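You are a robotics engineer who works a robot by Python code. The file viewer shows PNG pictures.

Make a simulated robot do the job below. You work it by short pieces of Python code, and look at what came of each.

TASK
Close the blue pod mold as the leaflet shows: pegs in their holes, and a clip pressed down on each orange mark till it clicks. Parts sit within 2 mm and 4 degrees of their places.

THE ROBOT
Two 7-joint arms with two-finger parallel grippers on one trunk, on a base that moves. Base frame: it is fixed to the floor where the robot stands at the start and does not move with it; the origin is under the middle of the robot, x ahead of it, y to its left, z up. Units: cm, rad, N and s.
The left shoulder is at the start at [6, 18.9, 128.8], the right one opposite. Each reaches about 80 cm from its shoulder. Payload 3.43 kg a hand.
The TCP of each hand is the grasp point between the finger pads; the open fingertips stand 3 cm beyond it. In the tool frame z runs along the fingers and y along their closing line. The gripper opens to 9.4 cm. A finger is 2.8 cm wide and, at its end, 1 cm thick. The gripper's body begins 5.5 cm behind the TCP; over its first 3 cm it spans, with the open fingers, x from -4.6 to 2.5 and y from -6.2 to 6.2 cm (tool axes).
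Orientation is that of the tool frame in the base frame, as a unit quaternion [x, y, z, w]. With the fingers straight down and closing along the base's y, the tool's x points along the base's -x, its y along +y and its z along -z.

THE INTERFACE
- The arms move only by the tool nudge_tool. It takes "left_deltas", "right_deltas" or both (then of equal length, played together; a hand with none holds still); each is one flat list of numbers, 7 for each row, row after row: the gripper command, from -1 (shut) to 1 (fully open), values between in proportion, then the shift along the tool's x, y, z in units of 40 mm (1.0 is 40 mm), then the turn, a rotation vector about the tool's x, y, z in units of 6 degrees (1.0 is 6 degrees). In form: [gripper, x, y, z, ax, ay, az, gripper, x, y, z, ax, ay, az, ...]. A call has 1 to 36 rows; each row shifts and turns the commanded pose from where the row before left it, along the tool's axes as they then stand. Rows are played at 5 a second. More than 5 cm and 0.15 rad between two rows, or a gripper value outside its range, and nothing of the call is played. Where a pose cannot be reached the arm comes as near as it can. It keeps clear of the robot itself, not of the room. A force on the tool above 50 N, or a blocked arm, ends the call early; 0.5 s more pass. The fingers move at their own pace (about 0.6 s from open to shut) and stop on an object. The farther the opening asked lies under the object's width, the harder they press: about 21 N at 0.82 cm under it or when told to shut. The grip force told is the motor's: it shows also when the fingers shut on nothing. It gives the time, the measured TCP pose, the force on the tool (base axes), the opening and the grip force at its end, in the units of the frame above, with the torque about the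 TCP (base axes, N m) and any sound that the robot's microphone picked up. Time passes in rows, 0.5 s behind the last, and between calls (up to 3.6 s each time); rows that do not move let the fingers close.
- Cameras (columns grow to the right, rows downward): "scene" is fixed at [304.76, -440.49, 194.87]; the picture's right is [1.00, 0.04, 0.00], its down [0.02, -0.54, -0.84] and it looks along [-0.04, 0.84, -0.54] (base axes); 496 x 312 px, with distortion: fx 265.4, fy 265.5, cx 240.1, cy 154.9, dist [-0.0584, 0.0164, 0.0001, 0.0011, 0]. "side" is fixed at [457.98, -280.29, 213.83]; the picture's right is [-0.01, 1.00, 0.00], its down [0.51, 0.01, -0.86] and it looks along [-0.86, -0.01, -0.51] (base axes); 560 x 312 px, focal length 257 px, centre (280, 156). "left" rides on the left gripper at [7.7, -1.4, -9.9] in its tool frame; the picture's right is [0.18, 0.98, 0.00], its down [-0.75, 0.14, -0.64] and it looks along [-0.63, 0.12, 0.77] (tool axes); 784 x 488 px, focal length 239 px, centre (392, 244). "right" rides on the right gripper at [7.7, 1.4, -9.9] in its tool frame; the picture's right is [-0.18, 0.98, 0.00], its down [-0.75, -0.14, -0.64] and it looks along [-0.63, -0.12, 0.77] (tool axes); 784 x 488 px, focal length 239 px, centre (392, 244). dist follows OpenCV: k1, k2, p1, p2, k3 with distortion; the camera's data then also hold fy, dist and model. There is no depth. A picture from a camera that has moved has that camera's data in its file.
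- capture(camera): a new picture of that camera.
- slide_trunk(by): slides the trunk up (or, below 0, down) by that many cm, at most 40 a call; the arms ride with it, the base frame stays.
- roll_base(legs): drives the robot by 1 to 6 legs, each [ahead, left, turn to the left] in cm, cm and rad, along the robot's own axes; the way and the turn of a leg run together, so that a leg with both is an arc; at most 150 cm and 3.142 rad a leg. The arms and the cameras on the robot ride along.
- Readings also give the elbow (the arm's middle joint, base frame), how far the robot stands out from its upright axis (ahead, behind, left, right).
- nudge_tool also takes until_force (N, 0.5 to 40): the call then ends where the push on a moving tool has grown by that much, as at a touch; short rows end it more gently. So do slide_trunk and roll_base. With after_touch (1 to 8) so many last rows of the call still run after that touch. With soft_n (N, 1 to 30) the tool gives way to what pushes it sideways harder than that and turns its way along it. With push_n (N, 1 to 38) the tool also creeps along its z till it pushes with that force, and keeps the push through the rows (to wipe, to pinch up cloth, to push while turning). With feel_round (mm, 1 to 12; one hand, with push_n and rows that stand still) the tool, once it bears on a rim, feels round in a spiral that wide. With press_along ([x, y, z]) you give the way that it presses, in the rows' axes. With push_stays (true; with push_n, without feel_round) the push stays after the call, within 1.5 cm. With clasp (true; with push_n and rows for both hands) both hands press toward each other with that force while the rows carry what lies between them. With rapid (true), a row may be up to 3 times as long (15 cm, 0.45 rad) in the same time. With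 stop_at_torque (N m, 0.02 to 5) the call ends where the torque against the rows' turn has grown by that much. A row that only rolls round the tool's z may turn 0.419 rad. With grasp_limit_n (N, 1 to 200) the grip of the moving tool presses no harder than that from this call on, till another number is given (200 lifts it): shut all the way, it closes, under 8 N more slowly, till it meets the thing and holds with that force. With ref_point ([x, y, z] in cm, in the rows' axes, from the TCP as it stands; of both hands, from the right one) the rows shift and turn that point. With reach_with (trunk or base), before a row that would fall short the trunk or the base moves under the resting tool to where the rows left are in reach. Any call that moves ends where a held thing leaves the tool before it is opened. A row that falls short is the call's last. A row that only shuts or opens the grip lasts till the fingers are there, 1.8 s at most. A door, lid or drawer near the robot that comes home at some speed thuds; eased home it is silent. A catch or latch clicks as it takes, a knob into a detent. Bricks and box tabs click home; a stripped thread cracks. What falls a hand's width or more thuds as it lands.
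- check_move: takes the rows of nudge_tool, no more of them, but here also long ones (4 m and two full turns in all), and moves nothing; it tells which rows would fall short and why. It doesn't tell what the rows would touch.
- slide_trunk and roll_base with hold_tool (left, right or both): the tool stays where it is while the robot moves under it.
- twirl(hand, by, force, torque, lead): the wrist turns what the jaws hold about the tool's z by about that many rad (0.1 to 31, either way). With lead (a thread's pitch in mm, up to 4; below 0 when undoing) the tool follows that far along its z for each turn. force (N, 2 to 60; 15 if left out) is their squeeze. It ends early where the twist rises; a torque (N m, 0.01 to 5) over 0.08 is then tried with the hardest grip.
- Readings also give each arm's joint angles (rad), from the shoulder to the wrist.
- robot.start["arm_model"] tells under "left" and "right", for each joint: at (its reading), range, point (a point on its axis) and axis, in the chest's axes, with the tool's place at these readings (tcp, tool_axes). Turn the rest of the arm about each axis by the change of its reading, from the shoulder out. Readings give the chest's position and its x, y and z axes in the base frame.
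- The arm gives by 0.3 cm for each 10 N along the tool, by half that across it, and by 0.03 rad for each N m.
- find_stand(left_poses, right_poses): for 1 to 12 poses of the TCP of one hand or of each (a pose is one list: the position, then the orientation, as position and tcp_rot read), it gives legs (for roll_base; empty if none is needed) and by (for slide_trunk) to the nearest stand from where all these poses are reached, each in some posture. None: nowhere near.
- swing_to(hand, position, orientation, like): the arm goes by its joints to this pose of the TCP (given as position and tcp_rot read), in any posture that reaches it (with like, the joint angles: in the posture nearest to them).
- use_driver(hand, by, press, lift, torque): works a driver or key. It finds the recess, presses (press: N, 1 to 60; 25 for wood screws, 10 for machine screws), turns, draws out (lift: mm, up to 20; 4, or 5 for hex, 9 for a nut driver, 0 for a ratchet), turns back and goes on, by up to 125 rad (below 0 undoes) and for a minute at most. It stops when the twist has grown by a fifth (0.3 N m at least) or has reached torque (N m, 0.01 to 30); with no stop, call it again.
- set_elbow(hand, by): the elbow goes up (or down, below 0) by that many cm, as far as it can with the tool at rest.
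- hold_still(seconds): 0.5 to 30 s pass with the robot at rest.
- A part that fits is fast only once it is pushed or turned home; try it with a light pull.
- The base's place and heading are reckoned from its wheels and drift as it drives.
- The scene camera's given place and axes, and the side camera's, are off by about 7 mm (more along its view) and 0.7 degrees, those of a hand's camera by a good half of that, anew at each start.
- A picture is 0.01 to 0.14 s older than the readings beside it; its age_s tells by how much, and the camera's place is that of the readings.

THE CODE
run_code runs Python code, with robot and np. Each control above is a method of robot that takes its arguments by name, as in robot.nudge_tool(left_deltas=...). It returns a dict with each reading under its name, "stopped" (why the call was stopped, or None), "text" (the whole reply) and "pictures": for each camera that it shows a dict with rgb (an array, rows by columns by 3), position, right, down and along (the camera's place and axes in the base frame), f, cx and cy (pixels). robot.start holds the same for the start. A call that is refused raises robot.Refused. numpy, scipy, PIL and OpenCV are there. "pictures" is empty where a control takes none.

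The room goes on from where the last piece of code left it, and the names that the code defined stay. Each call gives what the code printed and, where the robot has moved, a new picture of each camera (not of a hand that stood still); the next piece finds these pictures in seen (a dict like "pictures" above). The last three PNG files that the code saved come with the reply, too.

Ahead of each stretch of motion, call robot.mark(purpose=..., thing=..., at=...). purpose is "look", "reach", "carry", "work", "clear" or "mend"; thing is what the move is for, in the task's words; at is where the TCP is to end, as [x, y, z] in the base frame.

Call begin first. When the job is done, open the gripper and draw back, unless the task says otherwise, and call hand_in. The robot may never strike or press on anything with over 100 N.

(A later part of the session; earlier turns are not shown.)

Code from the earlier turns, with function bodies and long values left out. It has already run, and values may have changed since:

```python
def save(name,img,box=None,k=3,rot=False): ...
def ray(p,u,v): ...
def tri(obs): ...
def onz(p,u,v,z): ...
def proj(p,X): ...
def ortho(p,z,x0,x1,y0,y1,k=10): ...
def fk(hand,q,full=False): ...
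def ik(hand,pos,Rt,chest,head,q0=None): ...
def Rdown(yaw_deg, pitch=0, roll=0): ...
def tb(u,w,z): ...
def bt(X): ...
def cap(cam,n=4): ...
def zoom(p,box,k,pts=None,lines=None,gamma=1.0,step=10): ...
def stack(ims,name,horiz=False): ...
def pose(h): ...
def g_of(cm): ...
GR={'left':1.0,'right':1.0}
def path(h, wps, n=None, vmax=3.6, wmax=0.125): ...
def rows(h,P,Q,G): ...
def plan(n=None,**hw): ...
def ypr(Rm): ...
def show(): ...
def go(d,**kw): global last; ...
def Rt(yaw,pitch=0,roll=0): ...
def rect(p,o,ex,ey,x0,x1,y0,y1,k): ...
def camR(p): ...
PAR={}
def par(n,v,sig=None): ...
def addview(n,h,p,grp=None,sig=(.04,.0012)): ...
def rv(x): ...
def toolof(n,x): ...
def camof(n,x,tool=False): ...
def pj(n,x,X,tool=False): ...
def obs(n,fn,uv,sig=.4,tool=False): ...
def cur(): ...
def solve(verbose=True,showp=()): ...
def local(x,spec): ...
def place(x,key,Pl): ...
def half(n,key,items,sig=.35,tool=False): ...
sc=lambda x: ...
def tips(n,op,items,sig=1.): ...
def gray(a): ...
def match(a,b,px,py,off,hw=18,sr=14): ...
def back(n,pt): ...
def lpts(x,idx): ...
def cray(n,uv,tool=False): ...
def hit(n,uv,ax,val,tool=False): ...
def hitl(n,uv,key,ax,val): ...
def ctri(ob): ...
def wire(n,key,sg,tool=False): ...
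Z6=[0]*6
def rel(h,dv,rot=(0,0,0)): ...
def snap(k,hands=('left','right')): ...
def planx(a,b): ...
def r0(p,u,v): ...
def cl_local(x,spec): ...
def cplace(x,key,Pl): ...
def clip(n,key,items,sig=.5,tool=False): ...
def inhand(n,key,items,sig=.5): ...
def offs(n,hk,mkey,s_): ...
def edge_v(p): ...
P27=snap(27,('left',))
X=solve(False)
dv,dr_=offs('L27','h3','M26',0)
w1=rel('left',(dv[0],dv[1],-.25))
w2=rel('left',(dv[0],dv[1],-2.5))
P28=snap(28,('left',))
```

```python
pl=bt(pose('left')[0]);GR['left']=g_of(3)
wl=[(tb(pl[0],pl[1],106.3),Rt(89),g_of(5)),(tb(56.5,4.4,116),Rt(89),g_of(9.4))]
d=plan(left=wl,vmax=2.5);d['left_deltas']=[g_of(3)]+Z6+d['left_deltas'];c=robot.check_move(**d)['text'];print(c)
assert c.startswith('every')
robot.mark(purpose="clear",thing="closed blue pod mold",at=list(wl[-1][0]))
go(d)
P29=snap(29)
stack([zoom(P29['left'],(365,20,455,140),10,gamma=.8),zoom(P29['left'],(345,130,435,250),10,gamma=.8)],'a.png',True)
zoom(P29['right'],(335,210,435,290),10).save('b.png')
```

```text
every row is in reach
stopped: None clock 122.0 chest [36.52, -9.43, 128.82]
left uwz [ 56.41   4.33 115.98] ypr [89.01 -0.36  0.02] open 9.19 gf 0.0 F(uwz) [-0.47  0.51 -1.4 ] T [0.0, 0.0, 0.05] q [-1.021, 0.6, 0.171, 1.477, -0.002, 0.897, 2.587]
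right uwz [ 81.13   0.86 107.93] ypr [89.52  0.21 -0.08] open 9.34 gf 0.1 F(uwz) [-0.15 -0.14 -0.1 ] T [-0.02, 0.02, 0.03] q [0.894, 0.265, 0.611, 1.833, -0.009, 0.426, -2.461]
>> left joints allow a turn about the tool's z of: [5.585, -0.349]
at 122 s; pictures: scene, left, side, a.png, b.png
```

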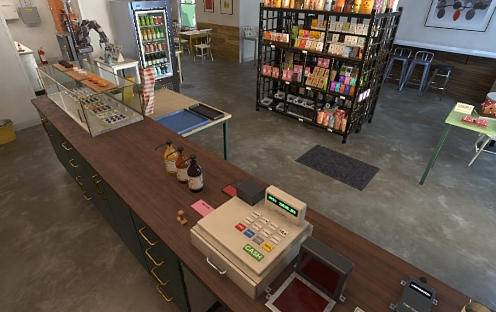

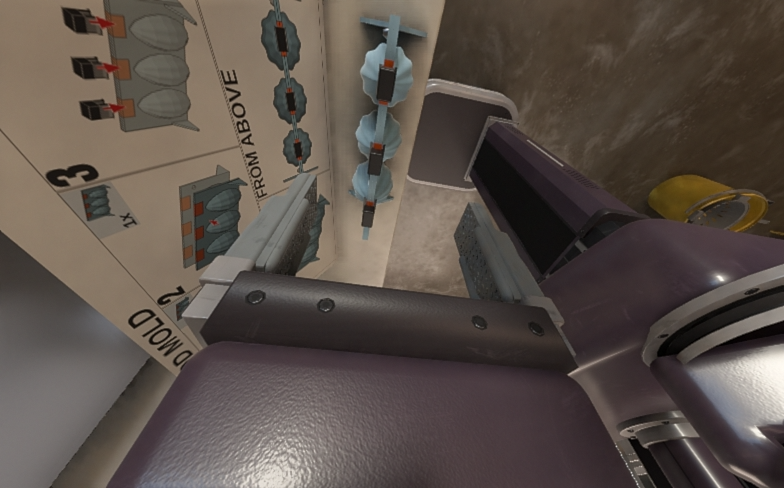

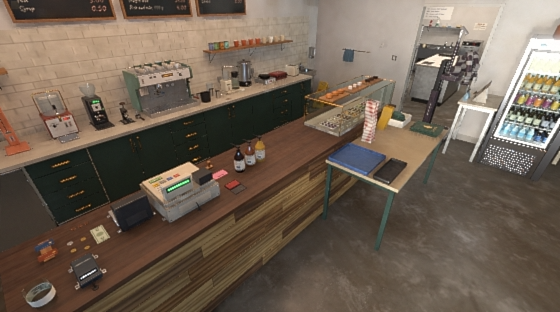

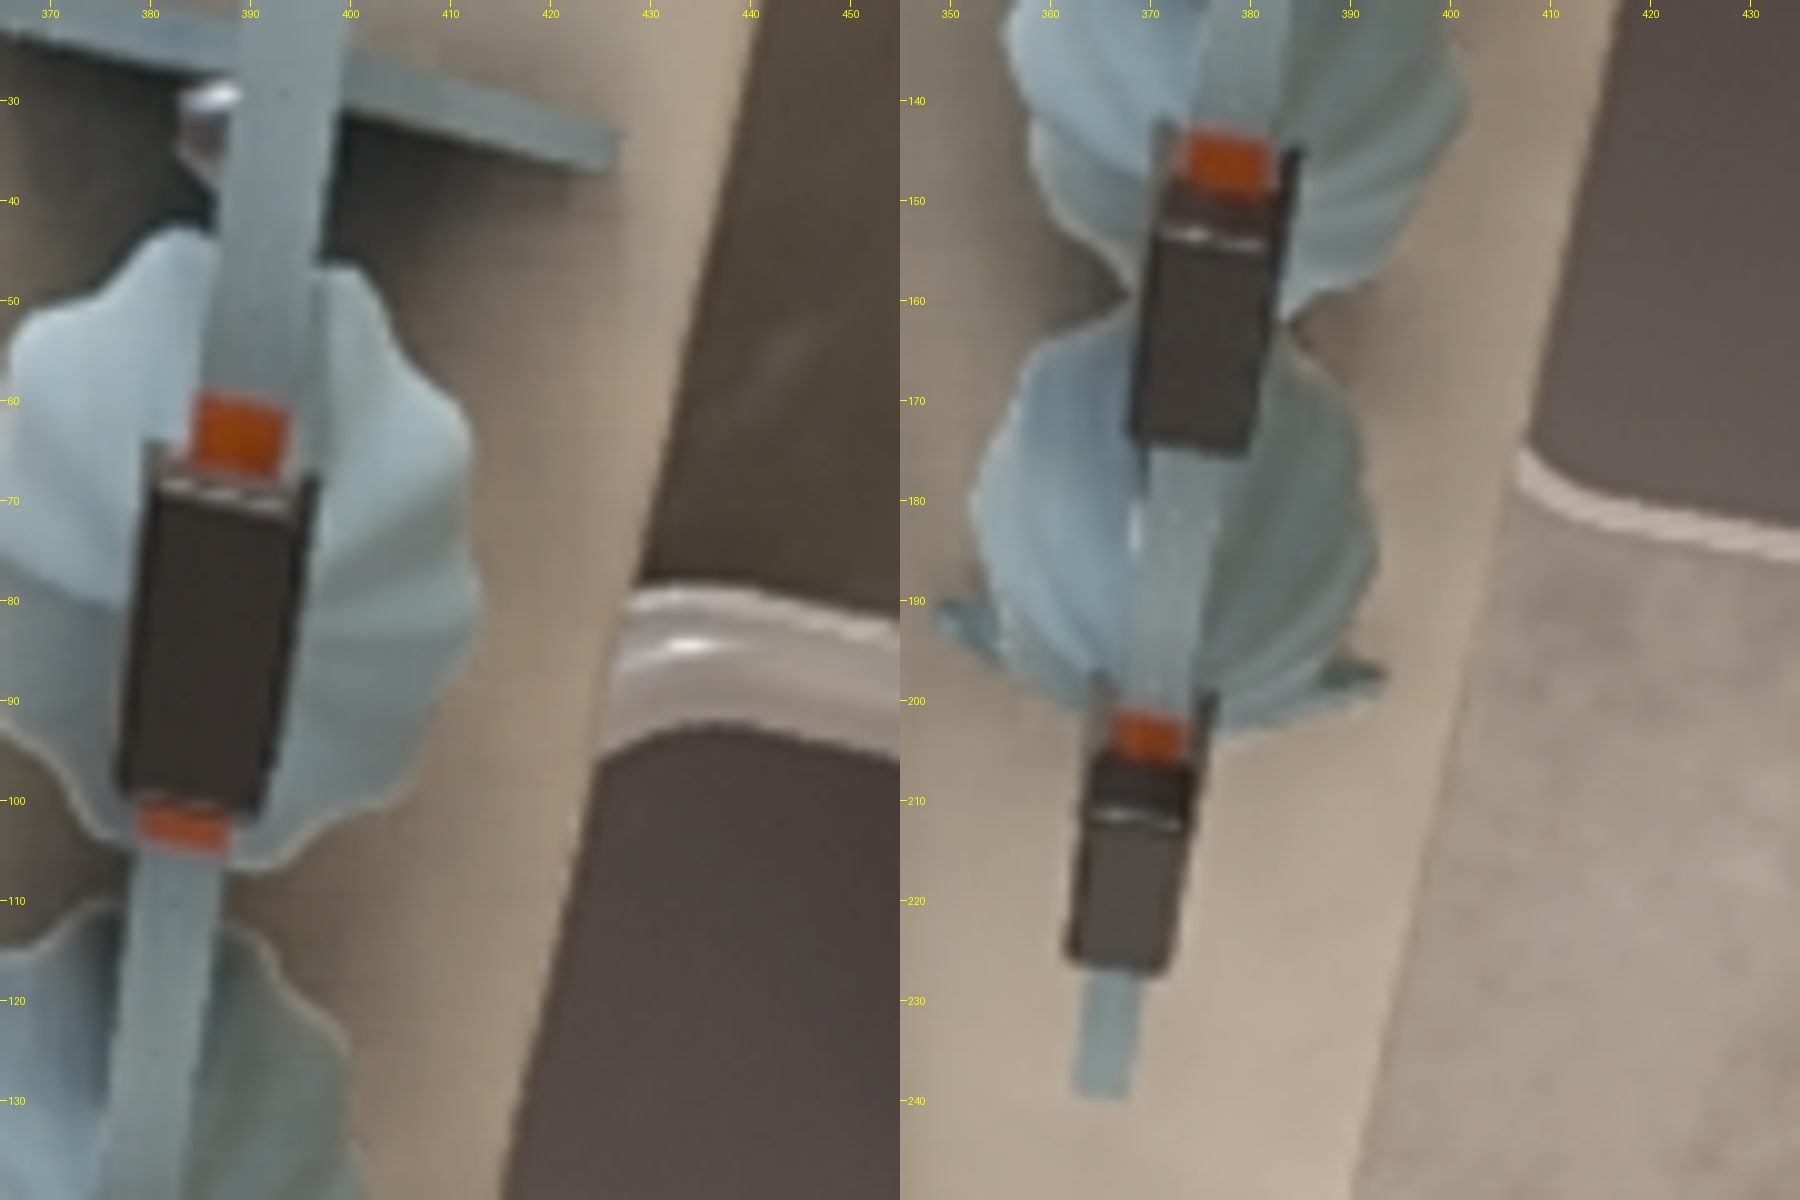

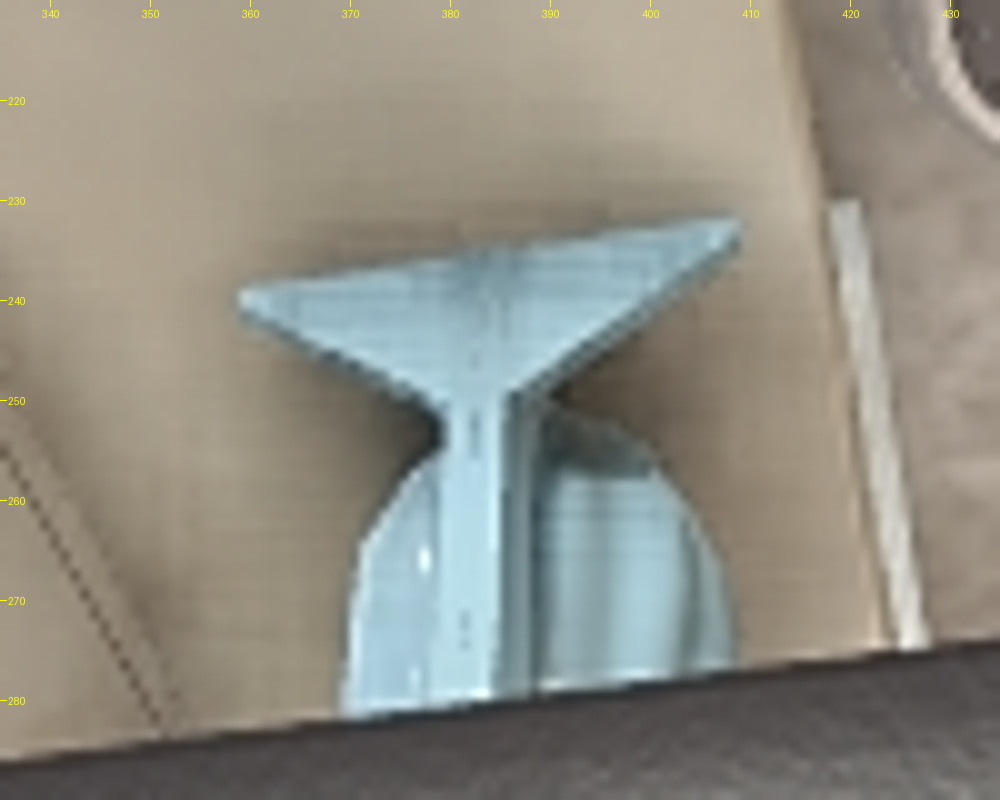

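```python
par('M29',X['M26'],[.3,.3,.02])
half('L29','M29',[(5,1,0,384.9,58.7),(5,-1,0,394.3,60.7),(4,1,0,378.7,103.6),(4,-1,0,387.7,105.5),(3,1,0,373.8,142.5),(3,-1,0,382.2,144.0),(1,1,0,366.6,200.7),(1,-1,0,373.6,201.8),('Lend',1,0,362,239.3),('Lend',-1,0,367.9,240.2)],.35)
for k,s_ in (('f1',-7),('f2',0),('f3',7)): par(k,np.r_[place(X,'M26',np.array([[s_,0,1.45]]))[0],X['M26'][2]],[1,1,.5,.1])
clip('L29','f3',[(1,1,'t',380.2,68.2),(1,-1,'t',395.3,71.3),(-1,1,'t',376.8,99.2),(-1,-1,'t',390.8,101.8),(1,1,'l',379.5,63.8),(1,-1,'l',397,67.3),(1,0,'b',388.5,67.5)])
clip('L29','f2',[(1,1,'t',370,152.7),(1,-1,'t',382.8,154.8),(-1,1,'t',367.7,174),(-1,-1,'t',379.8,176),(1,1,'l',370.5,141.7),(1,-1,'l',385.3,144.5),(1,0,'b',377.5,149.3)])
clip('L29','f1',[(1,1,'t',362.9,211),(1,-1,'t',374.2,212.7),(-1,1,'t',361.2,226.3),(-1,-1,'t',371.8,228),(1,1,'l',364.2,197),(1,-1,'l',376.8,199),(1,0,'b',369.5,205.7)])
X=solve(False);print(X['M29'])
for k,s_ in (('f1',-7),('f2',0),('f3',7)): print(k,'offset cm',X[k][:3]-place(X,'M29',np.array([[s_,0,X['cd'][2]]]))[0],'sd',PAR[k]['sd'][:3],'yaw deg',round(np.degrees(X[k][3]-X['M29'][2]),1))
print('orange beside clip',[round(hitl('L29',a,'M29',2,0)[0]-hitl('L29',b,'M29',2,0)[0],2) for a,b in (((370.1,201.25),(369.5,205.7)),((378,143.25),(377.5,149.3)),((389.6,59.7),(388.5,67.5)))])
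```

```text
[54.5   5.75 -0.01]
f1 offset cm [-0.08  0.01  0.03] sd [0.22 0.08 0.31] yaw deg 0.0
f2 offset cm [-0.1  0.  -0.1] sd [0.14 0.08 0.29] yaw deg 0.4
f3 offset cm [-0.06  0.01 -0.32] sd [0.08 0.08 0.28] yaw deg 0.7
orange beside clip [np.float64(0.64), np.float64(0.62), np.float64(0.54)]
at 122 s; pictures: none, as the robot has not moved
```

Request:
hand_in()

```text
Handed in.
```

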